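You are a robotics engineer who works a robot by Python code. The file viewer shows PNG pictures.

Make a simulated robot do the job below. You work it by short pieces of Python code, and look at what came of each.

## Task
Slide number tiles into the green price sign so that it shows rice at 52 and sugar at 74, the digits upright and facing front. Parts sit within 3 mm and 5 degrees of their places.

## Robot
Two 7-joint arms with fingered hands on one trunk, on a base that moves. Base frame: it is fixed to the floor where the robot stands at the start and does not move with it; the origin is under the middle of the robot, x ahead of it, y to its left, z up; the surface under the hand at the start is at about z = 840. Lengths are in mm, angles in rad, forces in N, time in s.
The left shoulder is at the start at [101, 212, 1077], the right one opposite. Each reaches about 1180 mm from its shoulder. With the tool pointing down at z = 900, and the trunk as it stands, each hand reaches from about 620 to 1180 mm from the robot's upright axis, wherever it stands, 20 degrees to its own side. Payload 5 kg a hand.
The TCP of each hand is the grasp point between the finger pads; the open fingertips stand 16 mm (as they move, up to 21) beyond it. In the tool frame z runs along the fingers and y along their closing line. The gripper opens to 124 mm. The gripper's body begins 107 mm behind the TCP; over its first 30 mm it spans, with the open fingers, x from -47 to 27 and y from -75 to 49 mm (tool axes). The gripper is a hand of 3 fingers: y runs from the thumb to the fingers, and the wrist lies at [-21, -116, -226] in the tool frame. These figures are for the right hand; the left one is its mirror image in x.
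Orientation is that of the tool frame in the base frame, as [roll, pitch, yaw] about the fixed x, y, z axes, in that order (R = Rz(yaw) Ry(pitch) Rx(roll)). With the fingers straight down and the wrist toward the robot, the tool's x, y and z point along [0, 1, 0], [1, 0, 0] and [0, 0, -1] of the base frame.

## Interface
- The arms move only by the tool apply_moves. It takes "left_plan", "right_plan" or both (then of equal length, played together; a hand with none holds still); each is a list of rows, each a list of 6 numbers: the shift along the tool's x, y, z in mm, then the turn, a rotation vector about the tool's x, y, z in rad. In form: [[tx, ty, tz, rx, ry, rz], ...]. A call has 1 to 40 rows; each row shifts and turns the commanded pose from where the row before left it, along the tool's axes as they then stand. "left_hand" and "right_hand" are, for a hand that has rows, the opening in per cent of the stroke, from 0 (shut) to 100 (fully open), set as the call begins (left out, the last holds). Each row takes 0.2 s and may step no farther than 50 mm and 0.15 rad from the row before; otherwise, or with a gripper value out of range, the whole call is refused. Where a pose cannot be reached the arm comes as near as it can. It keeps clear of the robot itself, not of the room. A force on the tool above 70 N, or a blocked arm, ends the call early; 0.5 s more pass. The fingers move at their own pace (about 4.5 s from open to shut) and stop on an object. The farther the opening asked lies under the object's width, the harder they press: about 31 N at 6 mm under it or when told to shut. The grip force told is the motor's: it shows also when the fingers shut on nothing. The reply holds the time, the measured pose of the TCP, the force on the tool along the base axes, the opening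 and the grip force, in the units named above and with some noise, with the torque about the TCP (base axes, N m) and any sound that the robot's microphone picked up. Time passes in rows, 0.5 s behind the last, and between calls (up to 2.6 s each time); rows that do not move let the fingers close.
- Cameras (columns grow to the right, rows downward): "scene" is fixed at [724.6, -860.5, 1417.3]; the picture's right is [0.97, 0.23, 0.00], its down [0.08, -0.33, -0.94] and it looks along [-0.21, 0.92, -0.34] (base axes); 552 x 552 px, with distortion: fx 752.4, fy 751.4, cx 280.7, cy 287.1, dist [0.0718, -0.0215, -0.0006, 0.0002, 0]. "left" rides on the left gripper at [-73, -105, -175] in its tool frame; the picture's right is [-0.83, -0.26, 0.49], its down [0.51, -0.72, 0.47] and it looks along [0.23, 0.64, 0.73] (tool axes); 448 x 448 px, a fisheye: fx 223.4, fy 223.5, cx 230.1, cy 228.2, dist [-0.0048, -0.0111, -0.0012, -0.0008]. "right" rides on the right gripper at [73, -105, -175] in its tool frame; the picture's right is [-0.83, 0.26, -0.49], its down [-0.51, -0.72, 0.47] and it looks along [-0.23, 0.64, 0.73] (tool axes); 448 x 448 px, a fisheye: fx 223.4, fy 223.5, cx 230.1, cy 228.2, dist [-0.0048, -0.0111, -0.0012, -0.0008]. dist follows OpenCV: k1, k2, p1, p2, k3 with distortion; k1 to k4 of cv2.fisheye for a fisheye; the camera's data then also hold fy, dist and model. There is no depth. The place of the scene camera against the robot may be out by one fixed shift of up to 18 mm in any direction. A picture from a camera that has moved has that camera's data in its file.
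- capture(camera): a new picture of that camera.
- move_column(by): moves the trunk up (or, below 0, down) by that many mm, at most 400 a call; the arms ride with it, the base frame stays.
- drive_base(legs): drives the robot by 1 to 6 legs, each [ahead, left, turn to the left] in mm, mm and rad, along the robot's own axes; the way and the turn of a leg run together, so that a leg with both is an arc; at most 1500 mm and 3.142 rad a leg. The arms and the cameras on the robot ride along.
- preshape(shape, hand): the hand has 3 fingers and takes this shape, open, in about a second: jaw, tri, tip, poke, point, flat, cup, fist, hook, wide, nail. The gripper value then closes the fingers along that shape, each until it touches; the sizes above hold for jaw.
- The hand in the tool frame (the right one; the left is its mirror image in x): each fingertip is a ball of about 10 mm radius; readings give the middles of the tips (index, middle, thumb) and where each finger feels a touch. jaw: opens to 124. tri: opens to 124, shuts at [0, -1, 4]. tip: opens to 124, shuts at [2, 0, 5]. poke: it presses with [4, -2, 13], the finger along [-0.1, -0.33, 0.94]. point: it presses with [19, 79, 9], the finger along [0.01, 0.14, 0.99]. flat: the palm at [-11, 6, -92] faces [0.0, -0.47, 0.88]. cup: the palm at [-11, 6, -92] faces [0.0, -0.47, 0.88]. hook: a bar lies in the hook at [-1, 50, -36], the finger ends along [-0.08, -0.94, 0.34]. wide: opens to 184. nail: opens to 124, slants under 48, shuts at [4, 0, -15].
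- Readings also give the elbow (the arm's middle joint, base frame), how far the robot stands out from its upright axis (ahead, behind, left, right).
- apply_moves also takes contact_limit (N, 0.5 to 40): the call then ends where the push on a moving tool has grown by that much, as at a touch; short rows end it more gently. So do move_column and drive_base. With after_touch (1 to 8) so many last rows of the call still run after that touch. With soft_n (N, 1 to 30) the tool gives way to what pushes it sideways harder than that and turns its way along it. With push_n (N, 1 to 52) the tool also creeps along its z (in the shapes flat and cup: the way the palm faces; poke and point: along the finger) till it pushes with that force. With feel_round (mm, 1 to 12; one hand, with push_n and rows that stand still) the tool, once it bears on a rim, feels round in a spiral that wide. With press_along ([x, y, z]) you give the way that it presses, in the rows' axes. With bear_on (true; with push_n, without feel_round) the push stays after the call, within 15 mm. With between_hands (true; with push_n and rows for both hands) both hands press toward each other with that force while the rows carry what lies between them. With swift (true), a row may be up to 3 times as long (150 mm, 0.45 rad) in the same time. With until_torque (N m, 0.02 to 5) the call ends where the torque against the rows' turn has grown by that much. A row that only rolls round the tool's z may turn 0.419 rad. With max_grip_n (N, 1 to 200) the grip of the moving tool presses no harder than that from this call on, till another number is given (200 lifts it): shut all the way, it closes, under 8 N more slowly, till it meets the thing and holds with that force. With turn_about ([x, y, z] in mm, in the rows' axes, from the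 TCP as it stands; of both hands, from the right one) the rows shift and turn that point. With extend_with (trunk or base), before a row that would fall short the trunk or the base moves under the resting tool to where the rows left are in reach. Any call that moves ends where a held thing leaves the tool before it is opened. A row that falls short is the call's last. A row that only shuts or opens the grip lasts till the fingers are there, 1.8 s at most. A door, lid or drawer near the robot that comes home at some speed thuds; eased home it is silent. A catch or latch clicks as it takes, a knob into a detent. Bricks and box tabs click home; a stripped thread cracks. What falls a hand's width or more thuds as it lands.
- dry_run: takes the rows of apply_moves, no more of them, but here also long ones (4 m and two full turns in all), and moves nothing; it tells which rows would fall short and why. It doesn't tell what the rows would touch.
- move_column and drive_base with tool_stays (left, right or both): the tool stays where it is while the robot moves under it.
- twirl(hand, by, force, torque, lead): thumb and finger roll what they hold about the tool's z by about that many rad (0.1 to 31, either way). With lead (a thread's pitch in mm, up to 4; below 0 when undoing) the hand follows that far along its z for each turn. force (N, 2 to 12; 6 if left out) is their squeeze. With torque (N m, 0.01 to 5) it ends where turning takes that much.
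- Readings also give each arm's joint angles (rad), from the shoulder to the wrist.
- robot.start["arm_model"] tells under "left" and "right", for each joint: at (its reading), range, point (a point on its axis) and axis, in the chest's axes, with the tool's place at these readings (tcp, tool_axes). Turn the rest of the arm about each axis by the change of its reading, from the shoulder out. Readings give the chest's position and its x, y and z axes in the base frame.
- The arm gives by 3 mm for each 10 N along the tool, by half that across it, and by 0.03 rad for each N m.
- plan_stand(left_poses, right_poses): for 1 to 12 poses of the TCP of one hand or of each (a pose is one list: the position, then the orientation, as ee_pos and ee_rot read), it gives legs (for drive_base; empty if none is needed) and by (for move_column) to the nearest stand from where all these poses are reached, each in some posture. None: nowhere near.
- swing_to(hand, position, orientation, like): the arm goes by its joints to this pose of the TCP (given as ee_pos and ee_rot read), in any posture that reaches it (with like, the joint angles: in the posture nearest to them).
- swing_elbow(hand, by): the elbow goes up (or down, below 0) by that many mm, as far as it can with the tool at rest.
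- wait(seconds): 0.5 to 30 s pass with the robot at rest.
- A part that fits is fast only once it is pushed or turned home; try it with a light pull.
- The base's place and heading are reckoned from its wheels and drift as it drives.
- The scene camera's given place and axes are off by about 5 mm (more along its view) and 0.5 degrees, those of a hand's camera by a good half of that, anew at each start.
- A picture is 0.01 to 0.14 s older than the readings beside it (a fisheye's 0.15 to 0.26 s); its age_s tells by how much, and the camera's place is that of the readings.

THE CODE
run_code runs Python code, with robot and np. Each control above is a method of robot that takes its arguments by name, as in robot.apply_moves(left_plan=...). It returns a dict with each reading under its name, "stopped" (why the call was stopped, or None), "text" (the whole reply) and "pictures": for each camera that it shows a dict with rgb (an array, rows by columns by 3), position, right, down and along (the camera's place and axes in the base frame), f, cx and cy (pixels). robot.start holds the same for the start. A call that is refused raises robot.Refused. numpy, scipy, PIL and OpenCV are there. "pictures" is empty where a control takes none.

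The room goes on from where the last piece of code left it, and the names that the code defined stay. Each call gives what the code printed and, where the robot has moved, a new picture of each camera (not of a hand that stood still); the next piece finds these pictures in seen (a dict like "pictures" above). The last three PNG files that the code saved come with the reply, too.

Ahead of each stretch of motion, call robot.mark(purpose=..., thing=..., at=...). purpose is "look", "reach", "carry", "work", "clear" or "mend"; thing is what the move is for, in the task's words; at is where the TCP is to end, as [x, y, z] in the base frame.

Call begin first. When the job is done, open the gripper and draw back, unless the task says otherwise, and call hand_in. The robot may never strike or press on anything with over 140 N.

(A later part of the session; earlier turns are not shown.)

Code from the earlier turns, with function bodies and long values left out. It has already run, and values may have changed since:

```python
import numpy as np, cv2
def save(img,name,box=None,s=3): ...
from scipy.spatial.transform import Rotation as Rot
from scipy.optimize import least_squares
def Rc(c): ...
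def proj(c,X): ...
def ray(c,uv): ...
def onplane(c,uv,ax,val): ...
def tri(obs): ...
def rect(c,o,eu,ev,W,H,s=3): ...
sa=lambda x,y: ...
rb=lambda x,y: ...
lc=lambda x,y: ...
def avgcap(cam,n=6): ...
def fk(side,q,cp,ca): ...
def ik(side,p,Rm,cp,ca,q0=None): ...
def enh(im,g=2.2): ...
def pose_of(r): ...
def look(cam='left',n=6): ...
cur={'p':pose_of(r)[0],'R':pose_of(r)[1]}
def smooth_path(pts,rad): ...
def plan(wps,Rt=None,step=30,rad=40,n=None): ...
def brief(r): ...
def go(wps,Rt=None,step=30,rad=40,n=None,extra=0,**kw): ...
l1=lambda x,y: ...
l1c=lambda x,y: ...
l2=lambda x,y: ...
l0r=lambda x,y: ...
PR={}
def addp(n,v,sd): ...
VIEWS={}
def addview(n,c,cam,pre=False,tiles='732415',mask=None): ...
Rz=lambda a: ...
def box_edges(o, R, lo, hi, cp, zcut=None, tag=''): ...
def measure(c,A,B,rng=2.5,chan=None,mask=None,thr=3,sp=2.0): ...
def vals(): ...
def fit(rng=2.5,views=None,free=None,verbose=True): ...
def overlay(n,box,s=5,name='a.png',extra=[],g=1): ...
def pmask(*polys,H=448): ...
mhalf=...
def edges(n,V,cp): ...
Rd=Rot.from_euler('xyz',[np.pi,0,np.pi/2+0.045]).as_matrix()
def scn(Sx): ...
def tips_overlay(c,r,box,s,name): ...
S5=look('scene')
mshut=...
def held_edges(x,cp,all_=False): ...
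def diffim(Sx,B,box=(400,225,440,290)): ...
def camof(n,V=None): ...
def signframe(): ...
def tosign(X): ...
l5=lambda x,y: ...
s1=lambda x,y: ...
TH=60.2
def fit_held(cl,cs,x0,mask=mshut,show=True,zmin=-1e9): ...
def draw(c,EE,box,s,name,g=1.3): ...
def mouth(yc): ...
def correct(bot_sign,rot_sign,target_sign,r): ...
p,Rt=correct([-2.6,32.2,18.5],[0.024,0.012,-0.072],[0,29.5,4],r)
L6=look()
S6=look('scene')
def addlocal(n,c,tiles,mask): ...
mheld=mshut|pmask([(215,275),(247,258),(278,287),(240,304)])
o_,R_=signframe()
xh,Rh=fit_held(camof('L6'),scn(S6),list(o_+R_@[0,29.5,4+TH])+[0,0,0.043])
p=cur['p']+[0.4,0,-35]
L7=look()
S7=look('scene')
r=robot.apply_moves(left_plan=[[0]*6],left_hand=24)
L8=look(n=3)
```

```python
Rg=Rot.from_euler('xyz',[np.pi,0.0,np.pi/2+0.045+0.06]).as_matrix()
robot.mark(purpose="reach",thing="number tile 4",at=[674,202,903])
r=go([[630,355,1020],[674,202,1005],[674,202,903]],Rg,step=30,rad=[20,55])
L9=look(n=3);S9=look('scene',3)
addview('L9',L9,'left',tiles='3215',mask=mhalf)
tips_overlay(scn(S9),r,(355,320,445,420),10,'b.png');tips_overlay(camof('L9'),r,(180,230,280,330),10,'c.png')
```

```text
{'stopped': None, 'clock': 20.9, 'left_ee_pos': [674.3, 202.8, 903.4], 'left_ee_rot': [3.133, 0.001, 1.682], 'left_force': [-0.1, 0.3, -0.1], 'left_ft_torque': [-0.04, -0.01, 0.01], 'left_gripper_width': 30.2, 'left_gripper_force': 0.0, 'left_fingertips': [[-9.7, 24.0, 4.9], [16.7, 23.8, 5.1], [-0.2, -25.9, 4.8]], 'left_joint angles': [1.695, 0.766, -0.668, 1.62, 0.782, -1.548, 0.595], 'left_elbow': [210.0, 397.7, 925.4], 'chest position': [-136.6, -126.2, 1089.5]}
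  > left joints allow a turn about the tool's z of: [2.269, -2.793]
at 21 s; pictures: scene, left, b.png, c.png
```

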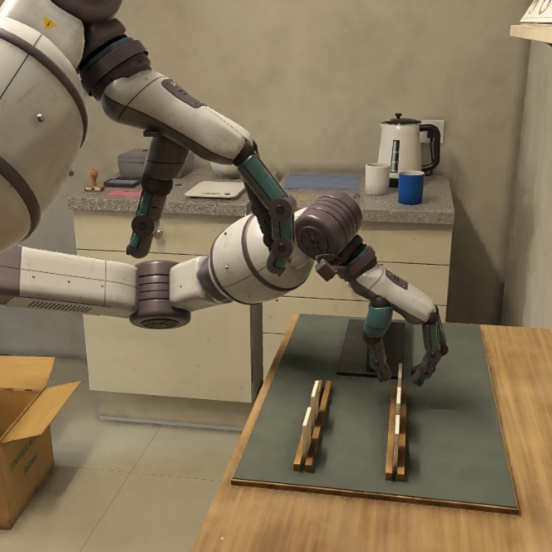

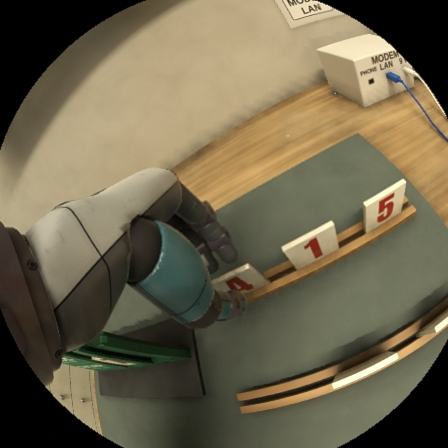

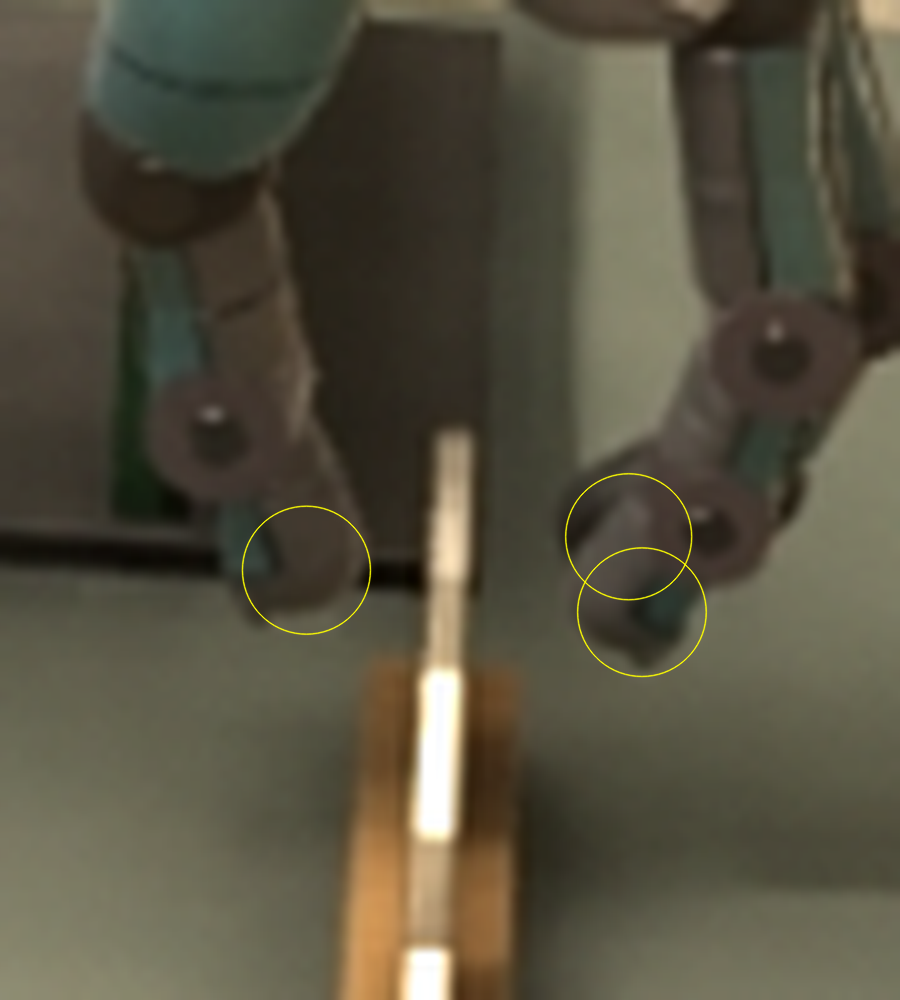

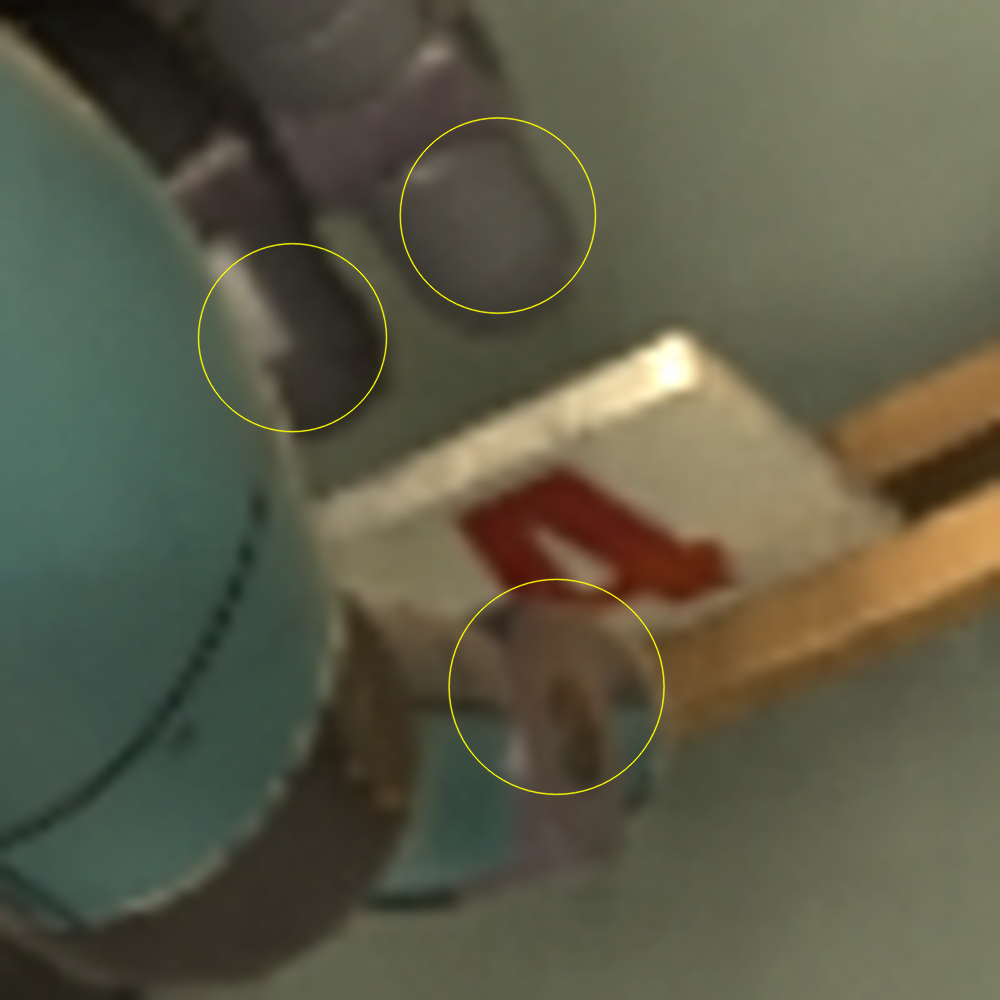

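```python
r=robot.apply_moves(left_plan=[[0]*6],left_hand=0,max_grip_n=15); brief(r)
def check_held(tag,yc,zb,tiles):
    global xh,Rh
    Lx=look();Sx=look('scene'); addlocal(tag,Lx,tiles,mheld); VIEWS[tag]['S']=Sx
    refit_held(tag,yc,[0,yc,zb+TH])
def refit_held(tag,yc,top,rot=[0,0,0.043]):
    global xh,Rh
    o_,R_=signframe(); Sx=VIEWS[tag]['S']
    xh,Rh=fit_held(camof(tag),scn(Sx),list(o_+R_@np.array(top,float))+list(rot))
    draw(camof(tag),held_edges(xh,camof(tag)['position'])+mouth(yc),(200,245,300,320),12,'a.png')
    draw(scn(Sx),held_edges(xh,Sx['position'])+mouth(yc),(355,240,400,320),14,'b.png',1.1)
if len(r.get('left_touch',[]))>=3 and not r['stopped']:
    robot.mark(purpose="carry",thing="number tile 4",at=[619,326,998])
    r=go([[674,202,1040],[640,280,1062],[618.8,326,1062],[618.8,326,1041]],Rg,step=30,rad=[55,40,20])
    check_held('L10',-29.5,12,'15')
```

```text
{'stopped': None, 'clock': 23.0, 'left_ee_pos': [674.2, 202.6, 903.6], 'left_ee_rot': [3.132, 0.0, 1.681], 'left_force': [-0.5, -0.4, 0.6], 'left_ft_torque': [0.07, 0.01, -0.08], 'left_gripper_width': 0.9, 'left_gripper_force': 15.2, 'left_fingertips': [[-8.0, 8.0, 4.1], [15.8, 8.6, 5.0], [-0.3, -10.6, 2.6]], 'left_joint angles': [1.695, 0.768, -0.67, 1.62, 0.782, -1.548, 0.593], 'left_elbow': [210.0, 397.7, 925.4], 'chest position': [-136.7, -126.3, 1089.5]}
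  > left_mean force: [0.01, -0.07, 0.18]
  > left_touch: [[-8.1, 1.5, 3.1], [16.1, 1.4, 5.6], [-0.1, -4.3, 4.7]]
  > right_mean force: [0.03, 0.01, -0.05]
  > left joints allow a turn about the tool's z of: [2.269, -2.793]
{'stopped': None, 'clock': 26.2, 'left_ee_pos': [616.5, 327.4, 1040.5], 'left_ee_rot': [3.137, 0.003, 1.676], 'left_force': [0.3, 0.4, 0.0], 'left_ft_torque': [0.01, 0.05, 0.02], 'left_gripper_width': 0.4, 'left_gripper_force': 15.2, 'left_fingertips': [[-8.4, 9.3, 4.6], [15.6, 8.4, 4.8], [-0.3, -10.6, 2.6]], 'left_joint angles': [1.817, 0.927, -0.539, 1.6, 0.967, -1.684, 0.422], 'left_elbow': [175.3, 454.0, 989.9], 'chest position': [-136.2, -126.7, 1088.3]}
  > left_touch: [[-8.8, 2.3, 4.0], [14.7, 1.4, 4.7], [-0.8, -3.4, 3.1]]
  > left joints allow a turn about the tool's z of: [1.92, -2.443]
{'L10': (201, 0.14)}
vL10 [-0.5, 0.3, 0.7, 0.0004, -0.0017, 0.0002]
l ('h', 1, 1, 1) 5 -0.37 0.05
l ('h', 2, 1, 0) 23 0.0 0.06
l ('h', 1, 0, 0) 21 0.22 0.42
l ('h', 1, 0, 1) 15 0.09 0.2
s ('h', 2, 1, 1) 7 -0.21 0.14
s ('h', 1, 1, 0) 6 -0.1 0.0
s ('h', 2, 0, 0) 12 0.31 0.51
sd [0.212, 0.196, 0.341, 0.005, 0.003, 0.006]
x [617.128, 326.864, 1047.036, -0.025, 0.03, 0.094] 
 top in sign [  2.3 -29.1  68.1] bottom in sign [  0.6 -30.7   8. ] rot in sign [-0.026, 0.03, 0.05]
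at 26 s; pictures: scene, left, a.png, b.png
```

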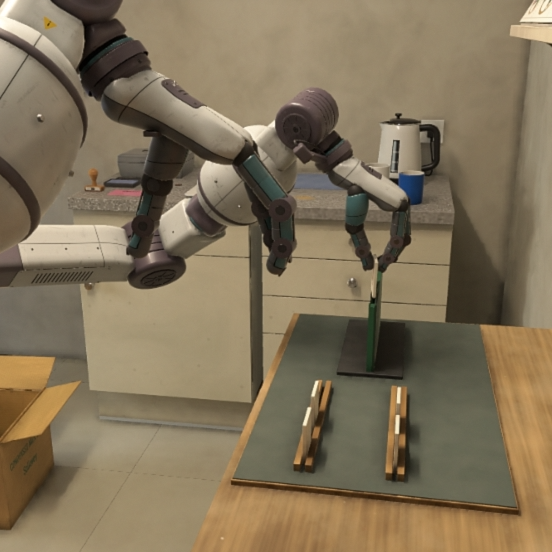

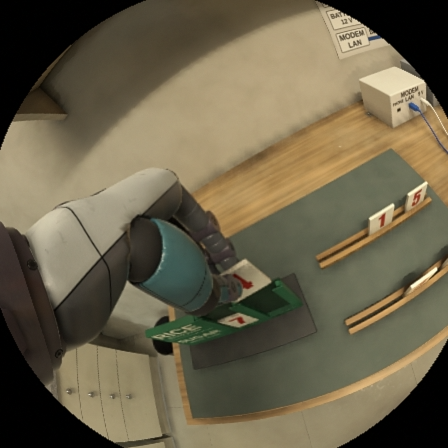

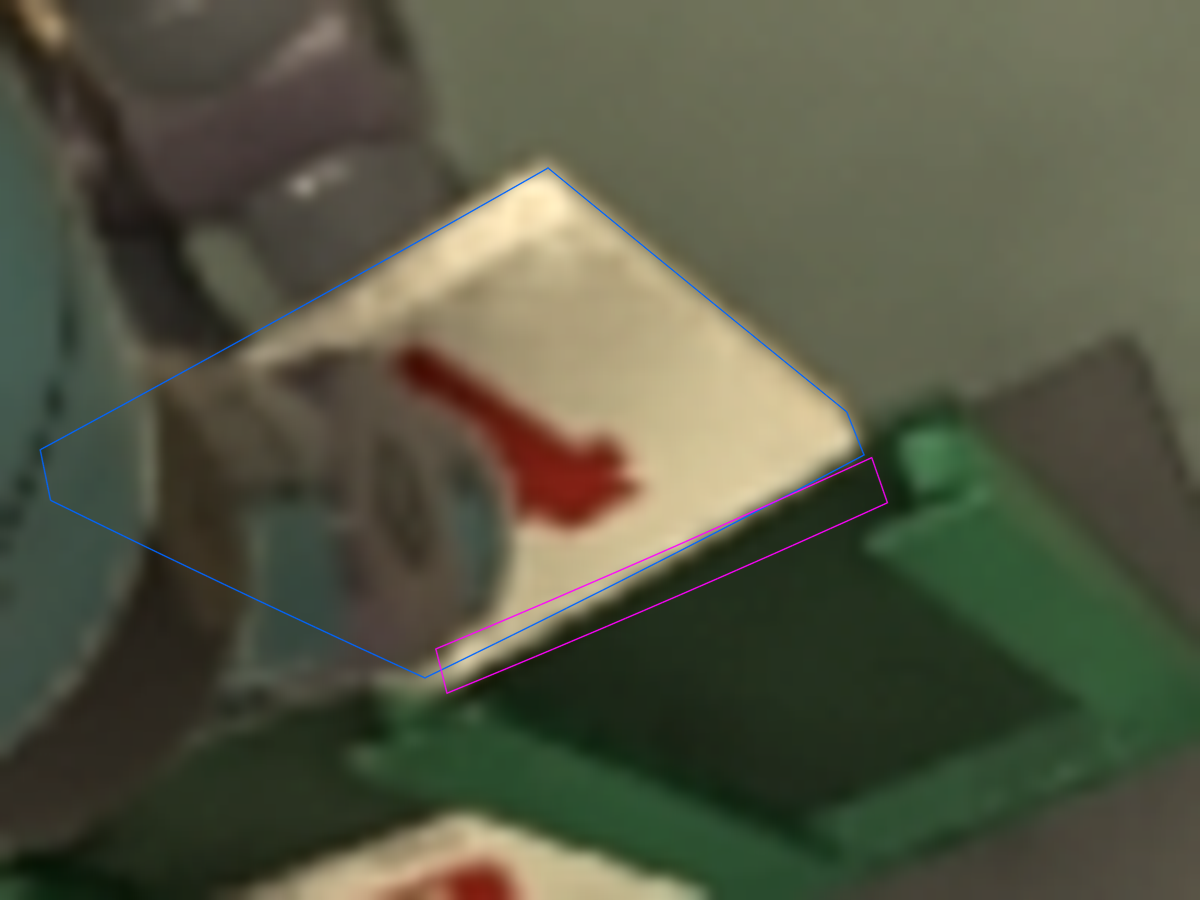

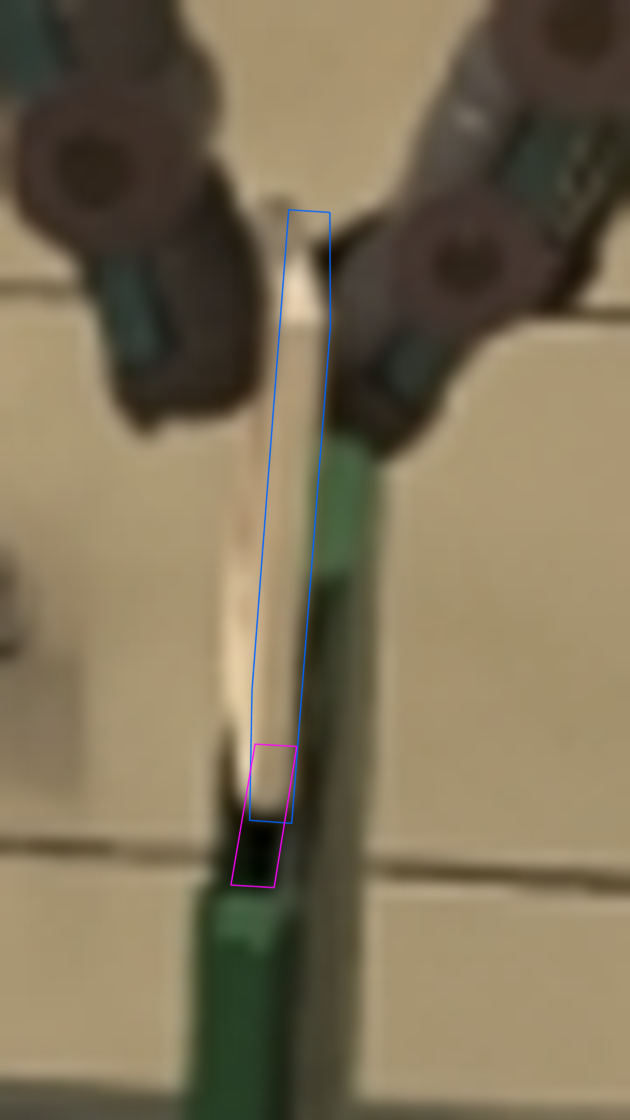

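```python
def fit_held(cl,cs,x0,mask=mshut,show=True):
    x=np.array(x0,float); mu=x.copy(); sd=np.array([2,2.5,1.5,.04,.08,.06])
    for rng in (3,2,1.5,1.2):
        use={'l':{('h',1,1,1):(0,.6),('h',2,1,0):(0,.9),('h',1,0,0):(0,.85),('h',1,0,1):(0,.35)},'s':{}}
        for t,A,B,ok in held_edges(x,cs['position']):
            if ok and t[1]!=0: use['s'][t]=(0,1)
        M=[]
        for key,c,mk in (('l',cl,mask),('s',cs,None)):
            for t,A,B,ok in held_edges(x,c['position']):
                if t in use[key]:
                    s0,s1_=use[key][t]
                    for s,u,nr in measure(c,A+s0*(B-A),A+s1_*(B-A),rng if key=='l' and t!=('h',1,0,1) else min(rng,1.5),[.5,.2,.3],mk,thr=2.5 if key=='l' else 8,sp=1.2):
                        M.append((key,t,s0+s*(s1_-s0),u,nr))
        def res(x,raw=False):
            E={t:(A,B) for t,A,B,ok in held_edges(x,cl['position'])}
            e=np.array([(proj(cl if k=='l' else cs,E[t][0]+s*(E[t][1]-E[t][0]))-u)@nr for k,t,s,u,nr in M])
            if raw: return e
            e=e/.3; return np.r_[np.sign(e)*np.sqrt(np.log1p(e*e)) if rng<1.8 else e*.5,(x-mu)/sd]
        rr=least_squares(res,x,x_scale=sd); x=rr.x
    e=res(x,True)
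    if show:
        for k in use:
            for t in use[k]:
                ee=[v for v,m in zip(e,M) if m[0]==k and m[1]==t]
                if ee: print(k,t,len(ee),round(np.mean(ee),2),round(np.std(ee),2))
    R=Rz(x[5])@Rot.from_rotvec([x[3],x[4],0]).as_matrix()
    print('x',np.round(x,3).tolist(),'\n top in sign',tosign(x[:3]),'bottom in sign',tosign(x[:3]+R@[0,0,-TH]),'rot in sign',np.round(Rot.from_matrix(signframe()[1].T@R).as_rotvec(),3).tolist())
    return x,R
VIEWS['L6']['S']=S6
refit_held('L6',29.5,[0,29,64])
refit_held('L10',-29.5,[1,-30,70],[-0.02,0.03,0.15])
```

```text
l ('h', 1, 1, 1) 22 -0.14 0.16
l ('h', 2, 1, 0) 21 -0.0 0.08
l ('h', 1, 0, 0) 19 0.11 0.17
l ('h', 1, 0, 1) 12 0.15 0.15
s ('h', 1, 0, 1) 5 0.33 0.48
s ('h', 1, 1, 0) 8 -0.25 0.11
s ('h', 2, 0, 0) 14 -0.0 0.31
s ('h', 2, 1, 1) 24 0.06 0.38
x [611.101, 384.046, 1044.267, 0.02, -0.011, 0.068] 
 top in sign [-1.2 28.2 65.4] bottom in sign [-0.6 29.5  5.2] rot in sign [0.02, -0.011, 0.024]
l ('h', 1, 1, 1) 9 -0.03 0.11
l ('h', 2, 1, 0) 23 -0.0 0.06
l ('h', 1, 0, 0) 21 -0.04 0.12
l ('h', 1, 0, 1) 15 0.08 0.15
s ('h', 1, 0, 0) 8 0.04 0.15
s ('h', 1, 1, 1) 5 -0.02 0.07
s ('h', 2, 0, 1) 10 0.17 0.46
s ('h', 2, 1, 0) 25 -0.04 0.18
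x [614.521, 325.806, 1049.806, -0.014, 0.02, 0.164] 
 top in sign [ -0.3 -30.1  70.9] bottom in sign [ -1.4 -31.1  10.7] rot in sign [-0.015, 0.019, 0.12]
at 26 s; pictures: a.png, b.png
```

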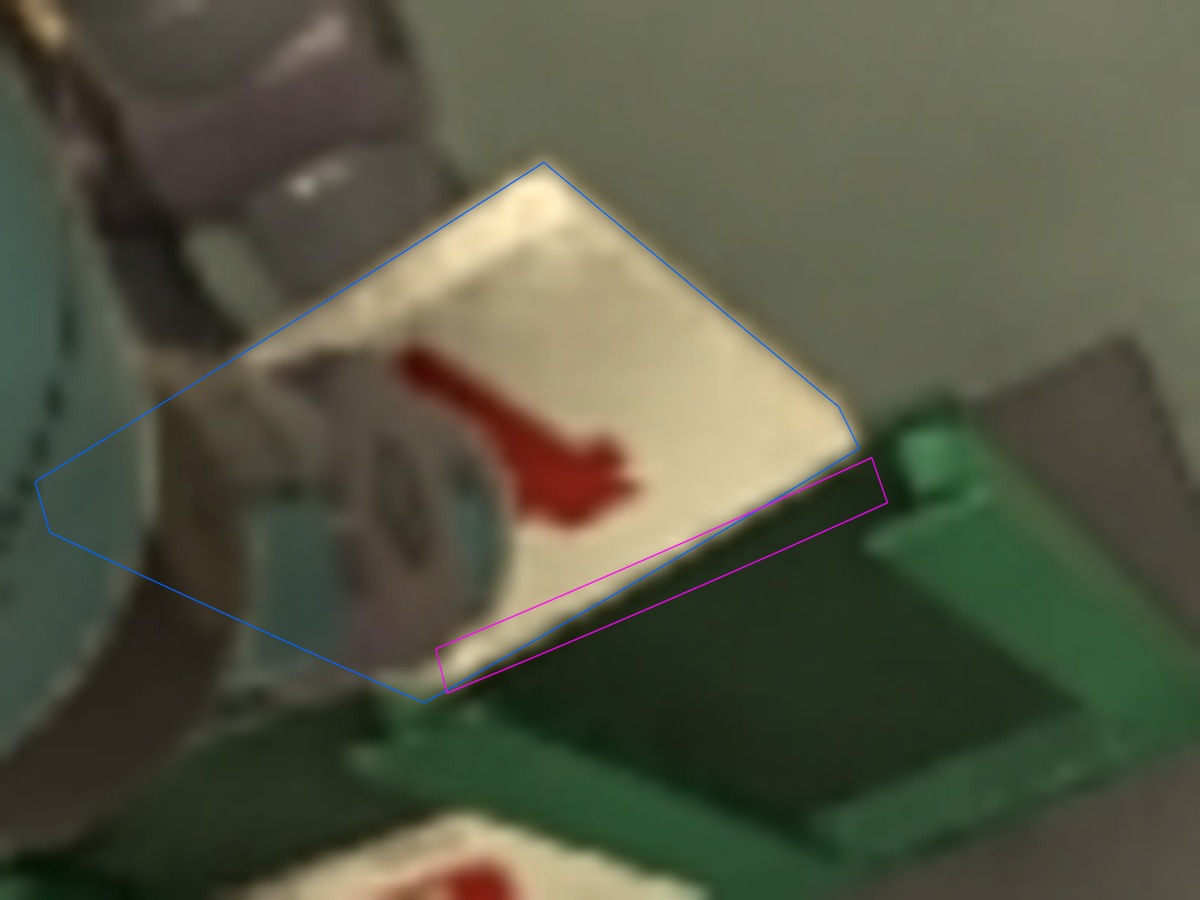

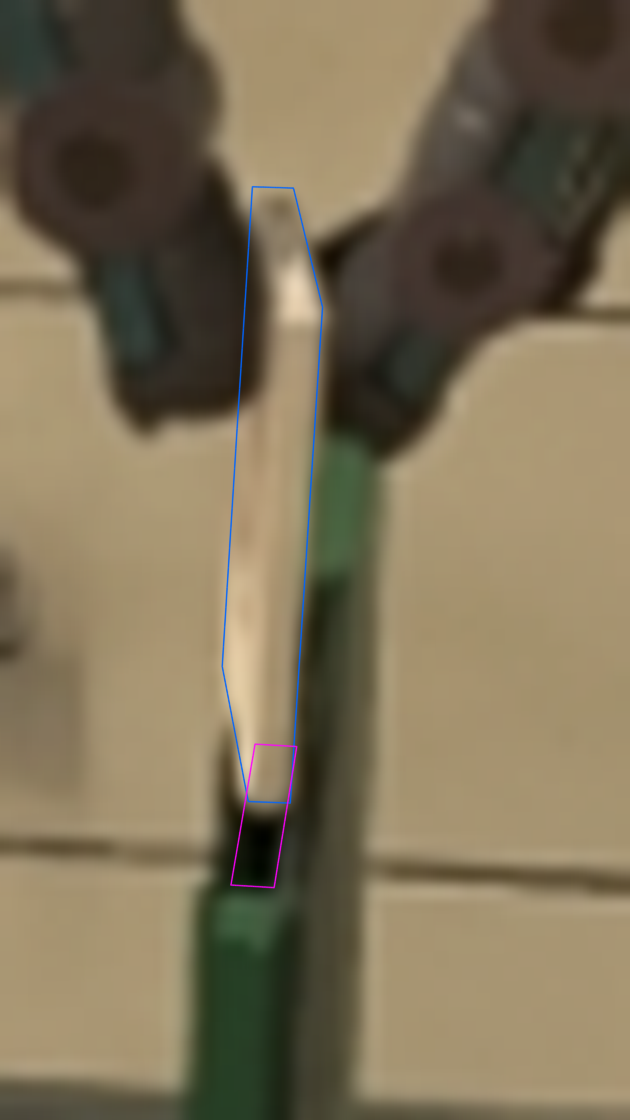

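```python
p,Rt=correct([-1.2,-30.9,9.5],[-0.017,0.019,0.115],[0,-29.5,3],r); print(p)
robot.mark(purpose="carry",thing="number tile 4",at=[float(p[0]),float(p[1]),998])
r=go([p],Rt,n=4)
check_held('L11',-29.5,4,'15')
```

```text
[ 619.   326.  1034.6]
{'stopped': None, 'clock': 27.3, 'left_ee_pos': [617.5, 327.7, 1033.8], 'left_ee_rot': [3.113, -0.014, 1.565], 'left_force': [-0.6, -0.2, 0.2], 'left_ft_torque': [-0.01, -0.03, 0.01], 'left_gripper_width': 0.4, 'left_gripper_force': 15.2, 'left_fingertips': [[-8.4, 9.3, 4.6], [15.6, 8.4, 4.8], [-0.3, -10.6, 2.6]], 'left_joint angles': [1.789, 0.941, -0.522, 1.604, 1.012, -1.628, 0.316], 'left_elbow': [164.6, 460.5, 985.3], 'chest position': [-136.3, -126.7, 1088.3]}
  > left_touch: [[-9.0, 2.5, 3.6], [14.2, 1.8, 5.8], [0.5, -4.0, 3.2]]
  > left joints allow a turn about the tool's z of: [1.92, -2.618]
{'L11': (226, 0.13)}
vL11 [-0.3, 0.3, 0.7, -0.0003, 0.0016, 0.0091]
l ('h', 1, 1, 1) 11 -0.22 0.16
l ('h', 2, 1, 0) 23 0.01 0.08
l ('h', 1, 0, 0) 21 0.01 0.09
l ('h', 1, 0, 1) 15 0.15 0.17
s ('h', 1, 0, 1) 5 0.04 0.52
s ('h', 1, 1, 0) 8 0.14 0.12
s ('h', 2, 0, 0) 18 -0.21 0.46
s ('h', 2, 1, 1) 23 0.17 0.48
x [614.701, 327.01, 1042.993, -0.002, -0.001, 0.045] 
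 top in sign [ -0.1 -28.9  64.1] bottom in sign [ -0.  -29.    3.9] rot in sign [-0.002, -0.001, 0.002]
at 27 s; pictures: scene, left, a.png, b.png
```

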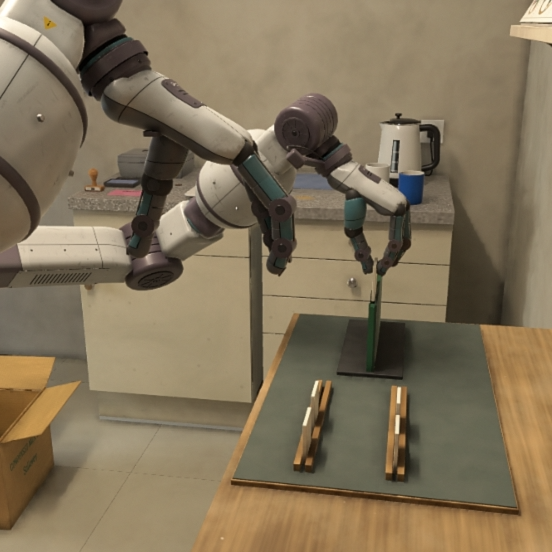

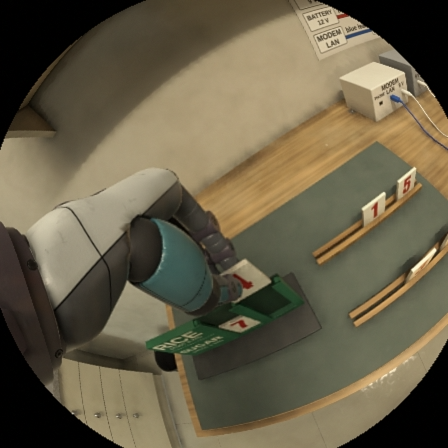

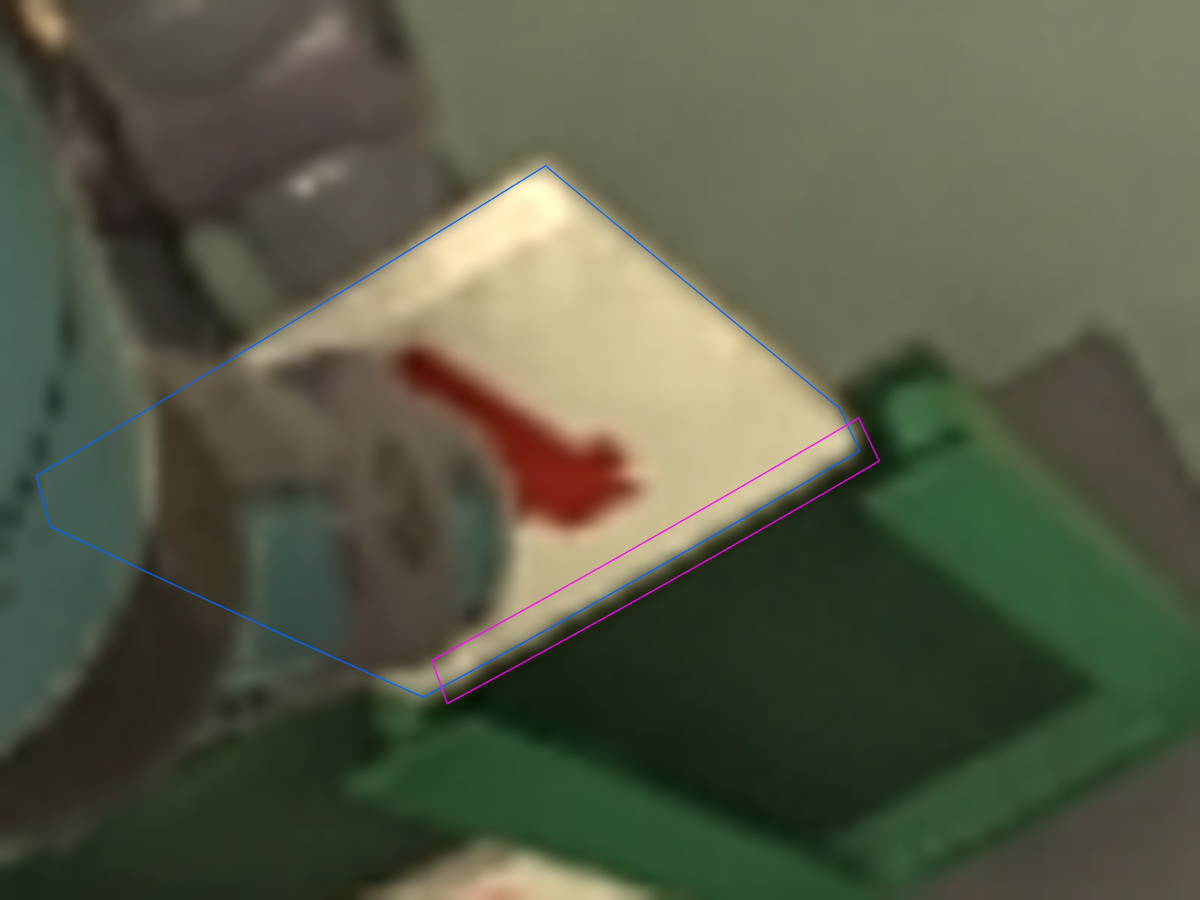

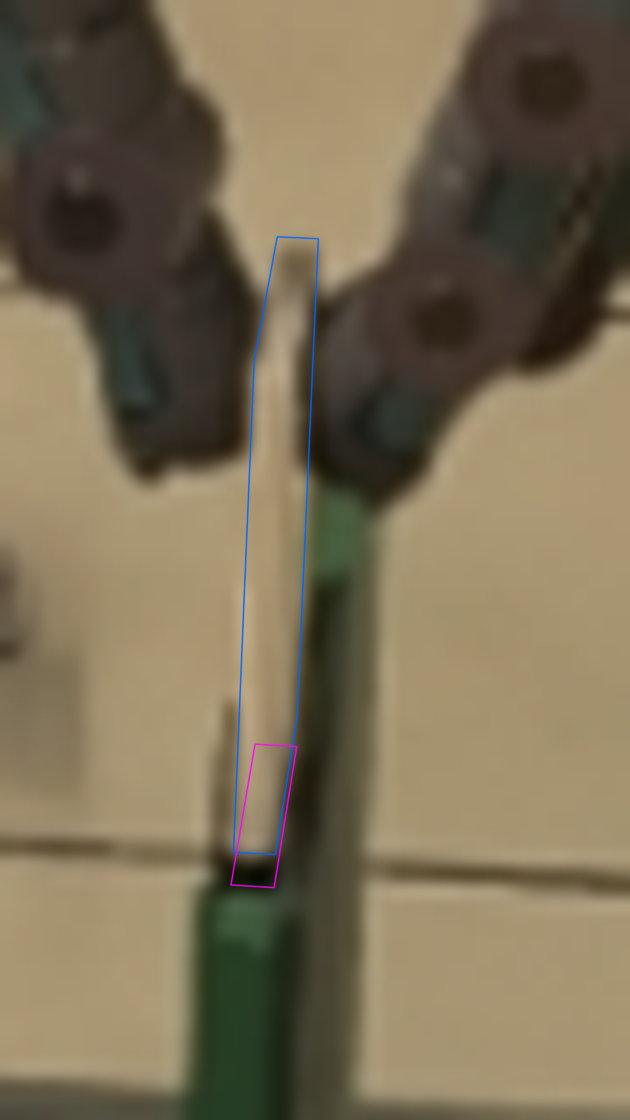

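```python
p=cur['p']+[0.3,-0.8,-37]
robot.mark(purpose="carry",thing="number tile 4",at=[float(v) for v in p])
r=go([p],n=7,contact_limit=4)
def quick():
    Lx=look(n=3);Sx=look('scene',3)
    save(enh(Lx['rgb'],1.5),'a.png',(200,245,320,335),9);save(enh(Sx['rgb'],1.3),'b.png',(345,250,410,330),10); return Lx,Sx
_=quick()
```

```text
{'stopped': None, 'clock': 29.5, 'left_ee_pos': [616.8, 326.1, 996.9], 'left_ee_rot': [3.112, -0.012, 1.565], 'left_force': [-0.2, -0.3, 0.1], 'left_ft_torque': [0.01, 0.01, -0.03], 'left_gripper_width': 1.0, 'left_gripper_force': 15.4, 'left_fingertips': [[-8.5, 8.7, 4.9], [15.3, 7.0, 4.1], [-0.7, -11.2, 2.8]], 'left_joint angles': [1.724, 0.965, -0.531, 1.632, 1.012, -1.569, 0.335], 'left_elbow': [152.0, 467.9, 966.8], 'chest position': [-136.2, -126.8, 1088.0]}
  > left_touch: [[-9.9, 2.3, 3.6], [13.9, -0.3, 3.5], [0.6, -4.1, 4.5]]
  > left joints allow a turn about the tool's z of: [2.094, -2.793]
at 29 s; pictures: scene, left, a.png, b.png
```

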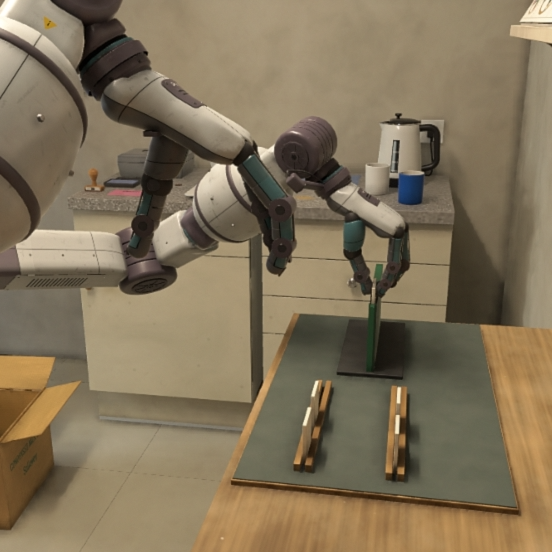

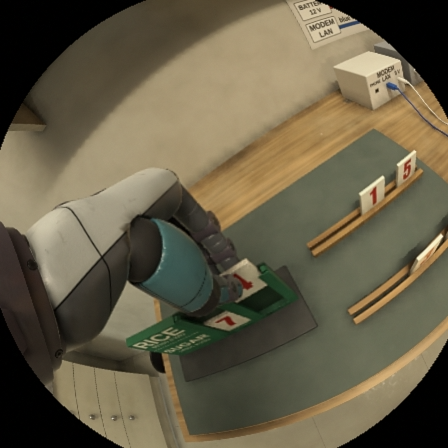

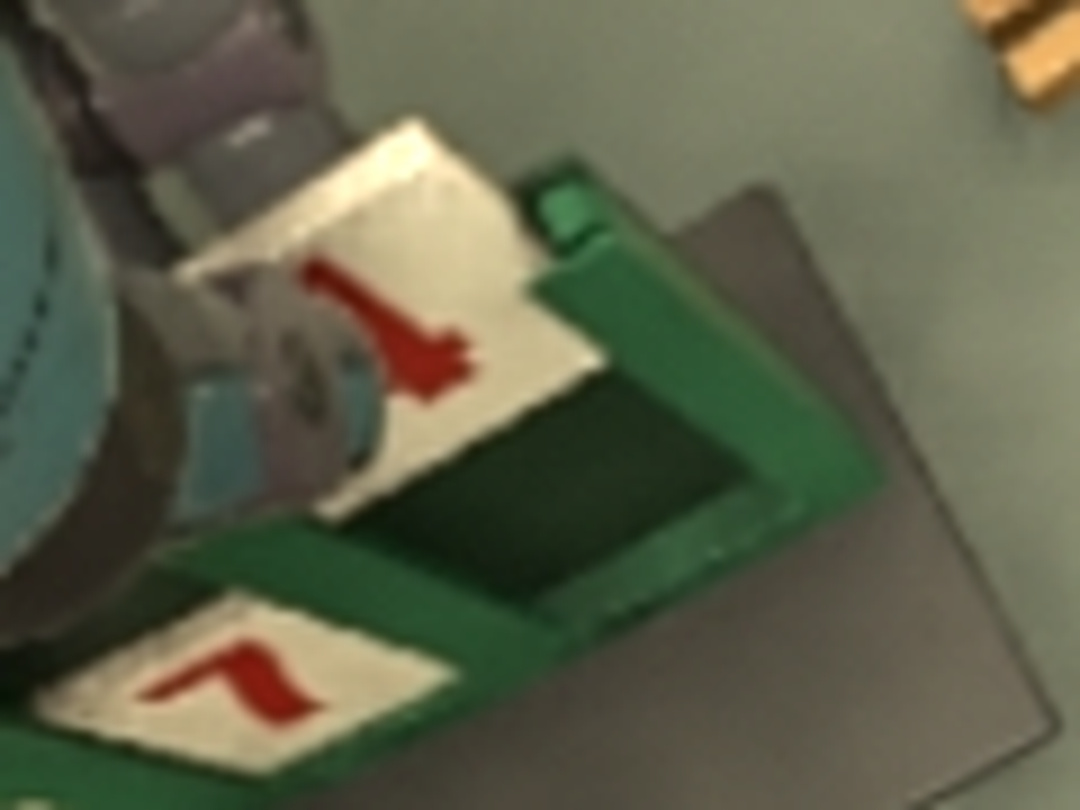

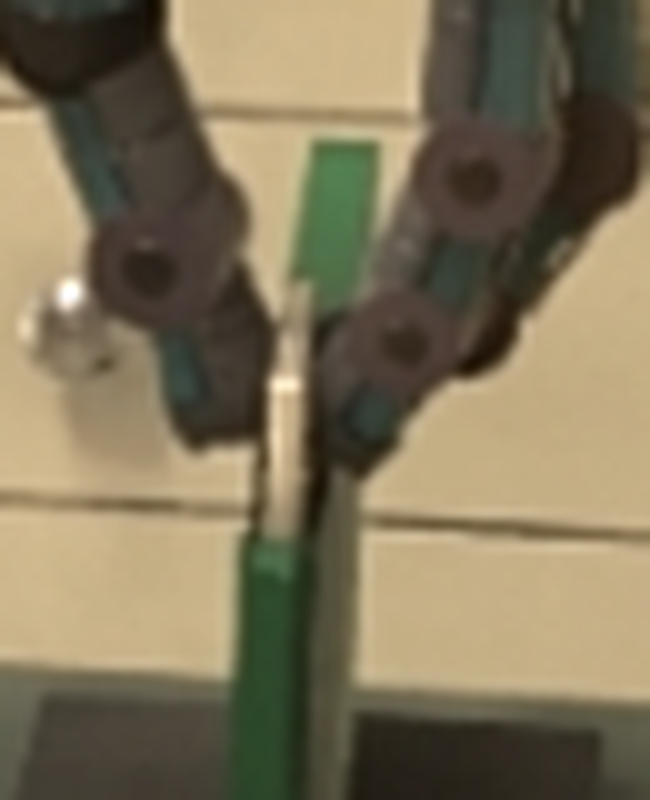

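```python
robot.mark(purpose="clear",thing="number tile 4",at=[float(v) for v in cur['p']])
r=robot.apply_moves(left_plan=[[0]*6],left_hand=24); brief(r)
Lx=look(n=3); save(enh(Lx['rgb'],1.5),'a.png',(200,245,320,335),8)
robot.mark(purpose="reach",thing="number tile 5",at=[680,36,903])
r=go([[627,295,1018],[680.2,35.8,1000],[680.2,35.8,903]],Rd,step=36,rad=[20,55])
L12=look(n=3);S12=look('scene',3)
addview('L12',L12,'left',tiles='321',mask=mhalf)
tips_overlay(scn(S12),r,(350,370,440,470),9,'b.png');tips_overlay(camof('L12'),r,(180,230,280,330),9,'c.png')
```

```text
{'stopped': None, 'clock': 31.0, 'left_ee_pos': [616.8, 326.0, 997.2], 'left_ee_rot': [3.11, -0.012, 1.565], 'left_force': [0.8, 0.1, 0.6], 'left_ft_torque': [0.01, 0.02, 0.01], 'left_gripper_width': 30.1, 'left_gripper_force': 0.0, 'left_fingertips': [[-8.2, 24.5, 4.9], [15.2, 23.6, 4.7], [-0.5, -25.8, 3.4]], 'left_joint angles': [1.724, 0.965, -0.531, 1.632, 1.012, -1.569, 0.335], 'left_elbow': [152.0, 467.9, 966.8], 'chest position': [-136.2, -126.7, 1088.0]}
  > left_mean force: [0.0, -0.17, -0.17]
  > right_mean force: [0.04, 0.22, 0.04]
  > left joints allow a turn about the tool's z of: [2.094, -2.793]
{'stopped': None, 'clock': 34.5, 'left_ee_pos': [679.5, 36.7, 904.4], 'left_ee_rot': [3.132, -0.001, 1.612], 'left_force': [-0.5, -0.1, 0.8], 'left_ft_torque': [0.02, 0.02, 0.0], 'left_gripper_width': 30.0, 'left_gripper_force': 0.0, 'left_fingertips': [[-8.2, 24.5, 4.9], [15.2, 23.6, 4.7], [-0.5, -25.8, 3.4]], 'left_joint angles': [1.768, 0.557, -0.787, 1.63, 0.695, -1.623, 0.717], 'left_elbow': [268.0, 315.1, 920.7], 'chest position': [-135.9, -125.8, 1088.8]}
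  > left joints allow a turn about the tool's z of: [2.443, -2.618]
at 35 s; pictures: scene, left, a.png, b.png, c.png
```

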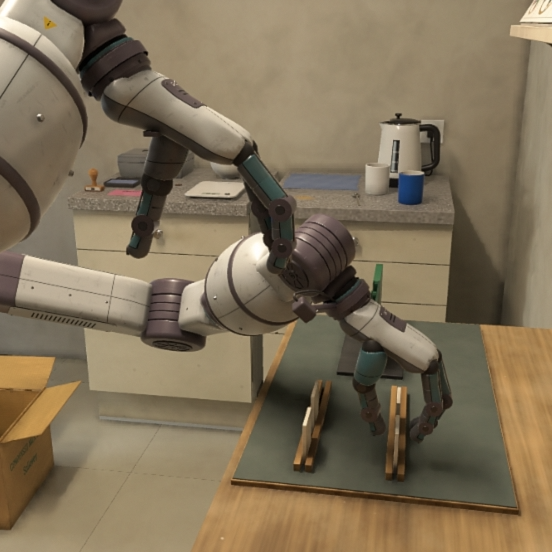

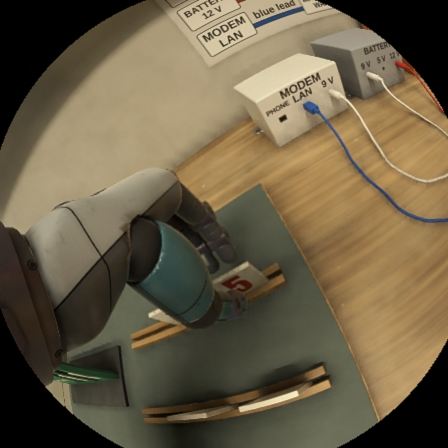

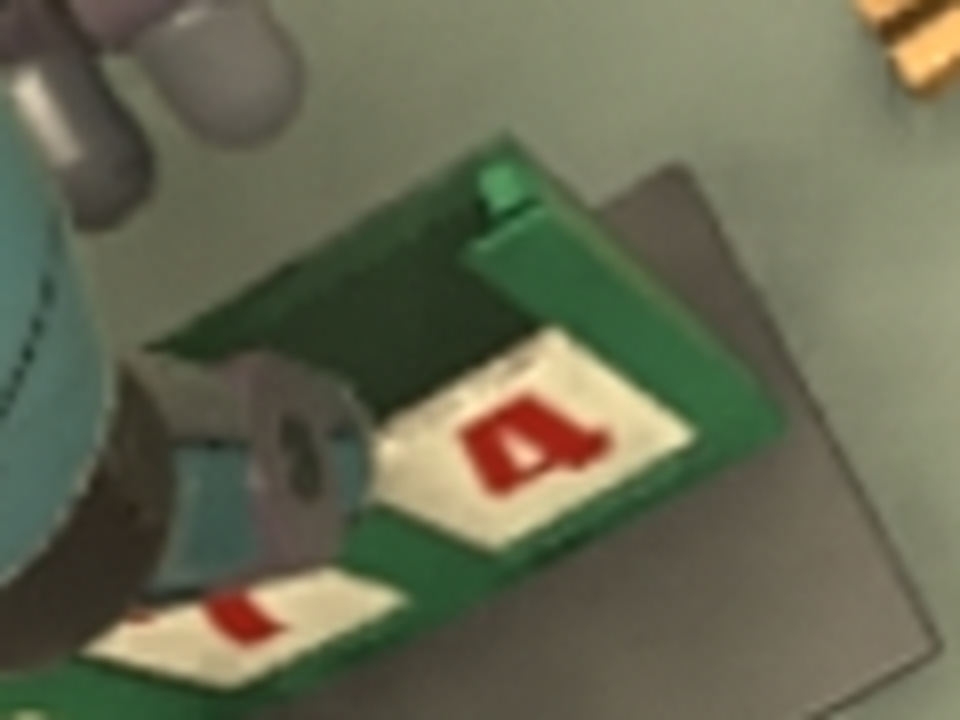

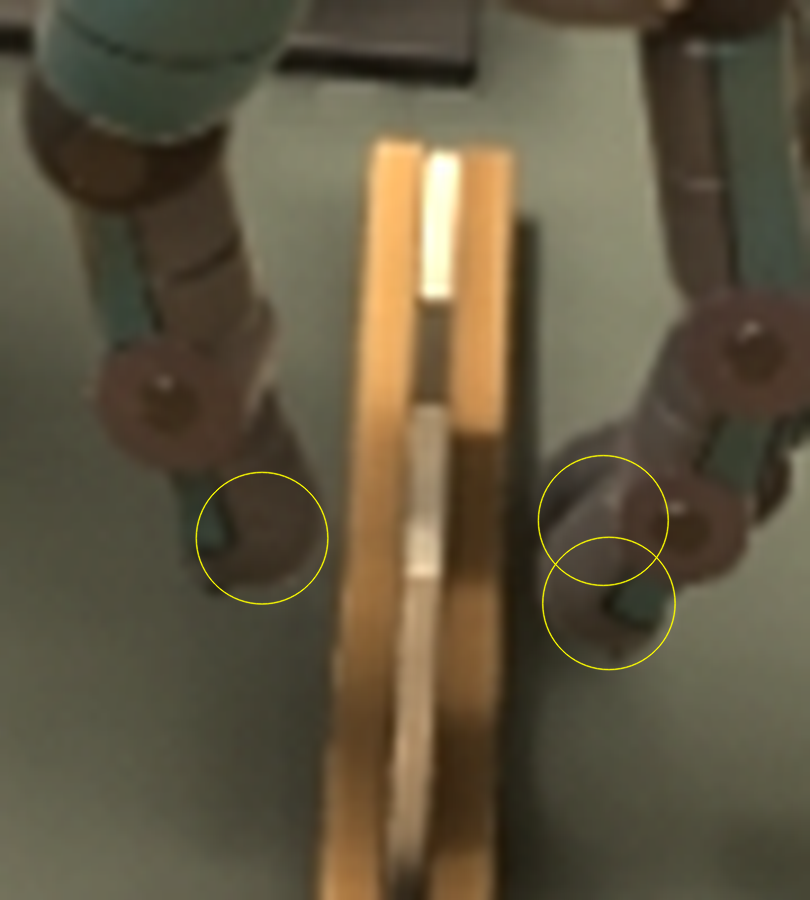

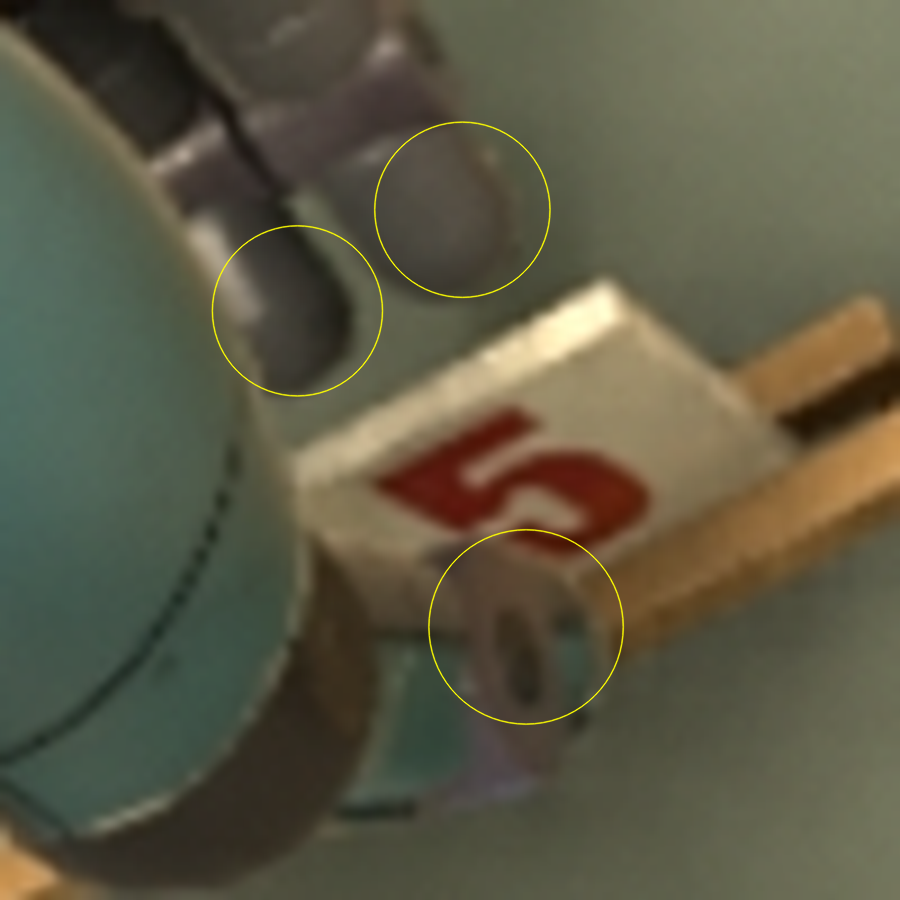

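```python
r=robot.apply_moves(left_plan=[[0]*6],left_hand=0,max_grip_n=15); brief(r)
def check_held(tag,yc,tiles,r):
    Lx=look();Sx=look('scene'); addlocal(tag,Lx,tiles,mheld); VIEWS[tag]['S']=Sx
    p,R=pose_of(r); T=np.array(r['left_fingertips']); d=R@(T[1]-T[0])
    ym=(T[2,1]+(T[0,1]*2+T[1,1])/3)/2
    top=tosign(p+R@[0,ym,-8.5])+[-1.5,-0.8,0]
    refit_held(tag,yc,top,[0,0.01,np.arctan2(-d[0],d[1])+0.02])
if len(r.get('left_touch',[]))>=3 and not r['stopped']:
    robot.mark(purpose="carry",thing="number tile 5",at=[617,385,998])
    r=go([[680.2,35.8,1020],[635,280,1062],[617.3,384.8,1062],[617.3,384.8,1042]],Rd,step=36,rad=[50,60,20])
    check_held('L13',29.5,'1',r)
```

```text
{'stopped': None, 'clock': 36.4, 'left_ee_pos': [679.4, 36.7, 903.9], 'left_ee_rot': [3.134, -0.001, 1.612], 'left_force': [0.3, 0.1, -0.3], 'left_ft_torque': [0.01, -0.02, 0.02], 'left_gripper_width': 2.1, 'left_gripper_force': 14.8, 'left_fingertips': [[-9.6, 9.7, 5.0], [16.4, 8.8, 3.6], [-2.3, -12.1, 2.9]], 'left_joint angles': [1.766, 0.557, -0.787, 1.63, 0.695, -1.623, 0.717], 'left_elbow': [268.0, 315.1, 920.7], 'chest position': [-136.0, -125.8, 1088.8]}
  > left_mean force: [0.06, -0.28, 0.11]
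  > left_touch: [[-9.2, 2.3, 4.3], [16.0, -0.1, 4.1], [-1.2, -3.8, 3.5]]
  > right_mean force: [-0.25, -0.16, -0.16]
  > left joints allow a turn about the tool's z of: [2.443, -2.618]
{'stopped': None, 'clock': 40.7, 'left_ee_pos': [616.7, 386.3, 1042.5], 'left_ee_rot': [3.136, 0.0, 1.619], 'left_force': [-0.3, 0.6, 0.2], 'left_ft_torque': [0.02, 0.02, 0.0], 'left_gripper_width': 1.6, 'left_gripper_force': 14.9, 'left_fingertips': [[-9.6, 9.7, 5.0], [16.4, 8.8, 3.6], [-0.3, -11.0, 2.7]], 'left_joint angles': [1.806, 0.976, -0.503, 1.511, 1.025, -1.634, 0.264], 'left_elbow': [155.8, 472.2, 996.7], 'chest position': [-135.9, -125.8, 1088.5]}
  > left_touch: [[-8.8, 1.2, 5.2], [14.8, 1.3, 3.3], [-1.1, -2.7, 2.8]]
  > left joints allow a turn about the tool's z of: [1.571, -2.443]
{'L13': (188, 0.13)}
vL13 [1.1, -0.5, 1.2, -0.0016, 0.0034, 0.0018]
l ('h', 1, 1, 1) 24 -0.12 0.14
l ('h', 2, 1, 0) 22 0.01 0.11
l ('h', 1, 0, 0) 21 -0.0 0.13
l ('h', 1, 0, 1) 15 0.23 0.14
s ('h', 1, 0, 0) 7 0.01 0.09
s ('h', 1, 1, 1) 4 -0.25 0.14
s ('h', 2, 0, 1) 16 0.22 0.27
s ('h', 2, 1, 0) 25 -0.03 0.26
x [612.99, 385.223, 1051.338, 0.01, 0.005, 0.085] 
 top in sign [ 0.7 29.3 72.4] bottom in sign [ 0.4 29.9 12.2] rot in sign [0.01, 0.005, 0.042]
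at 41 s; pictures: scene, left, a.png, b.png
```

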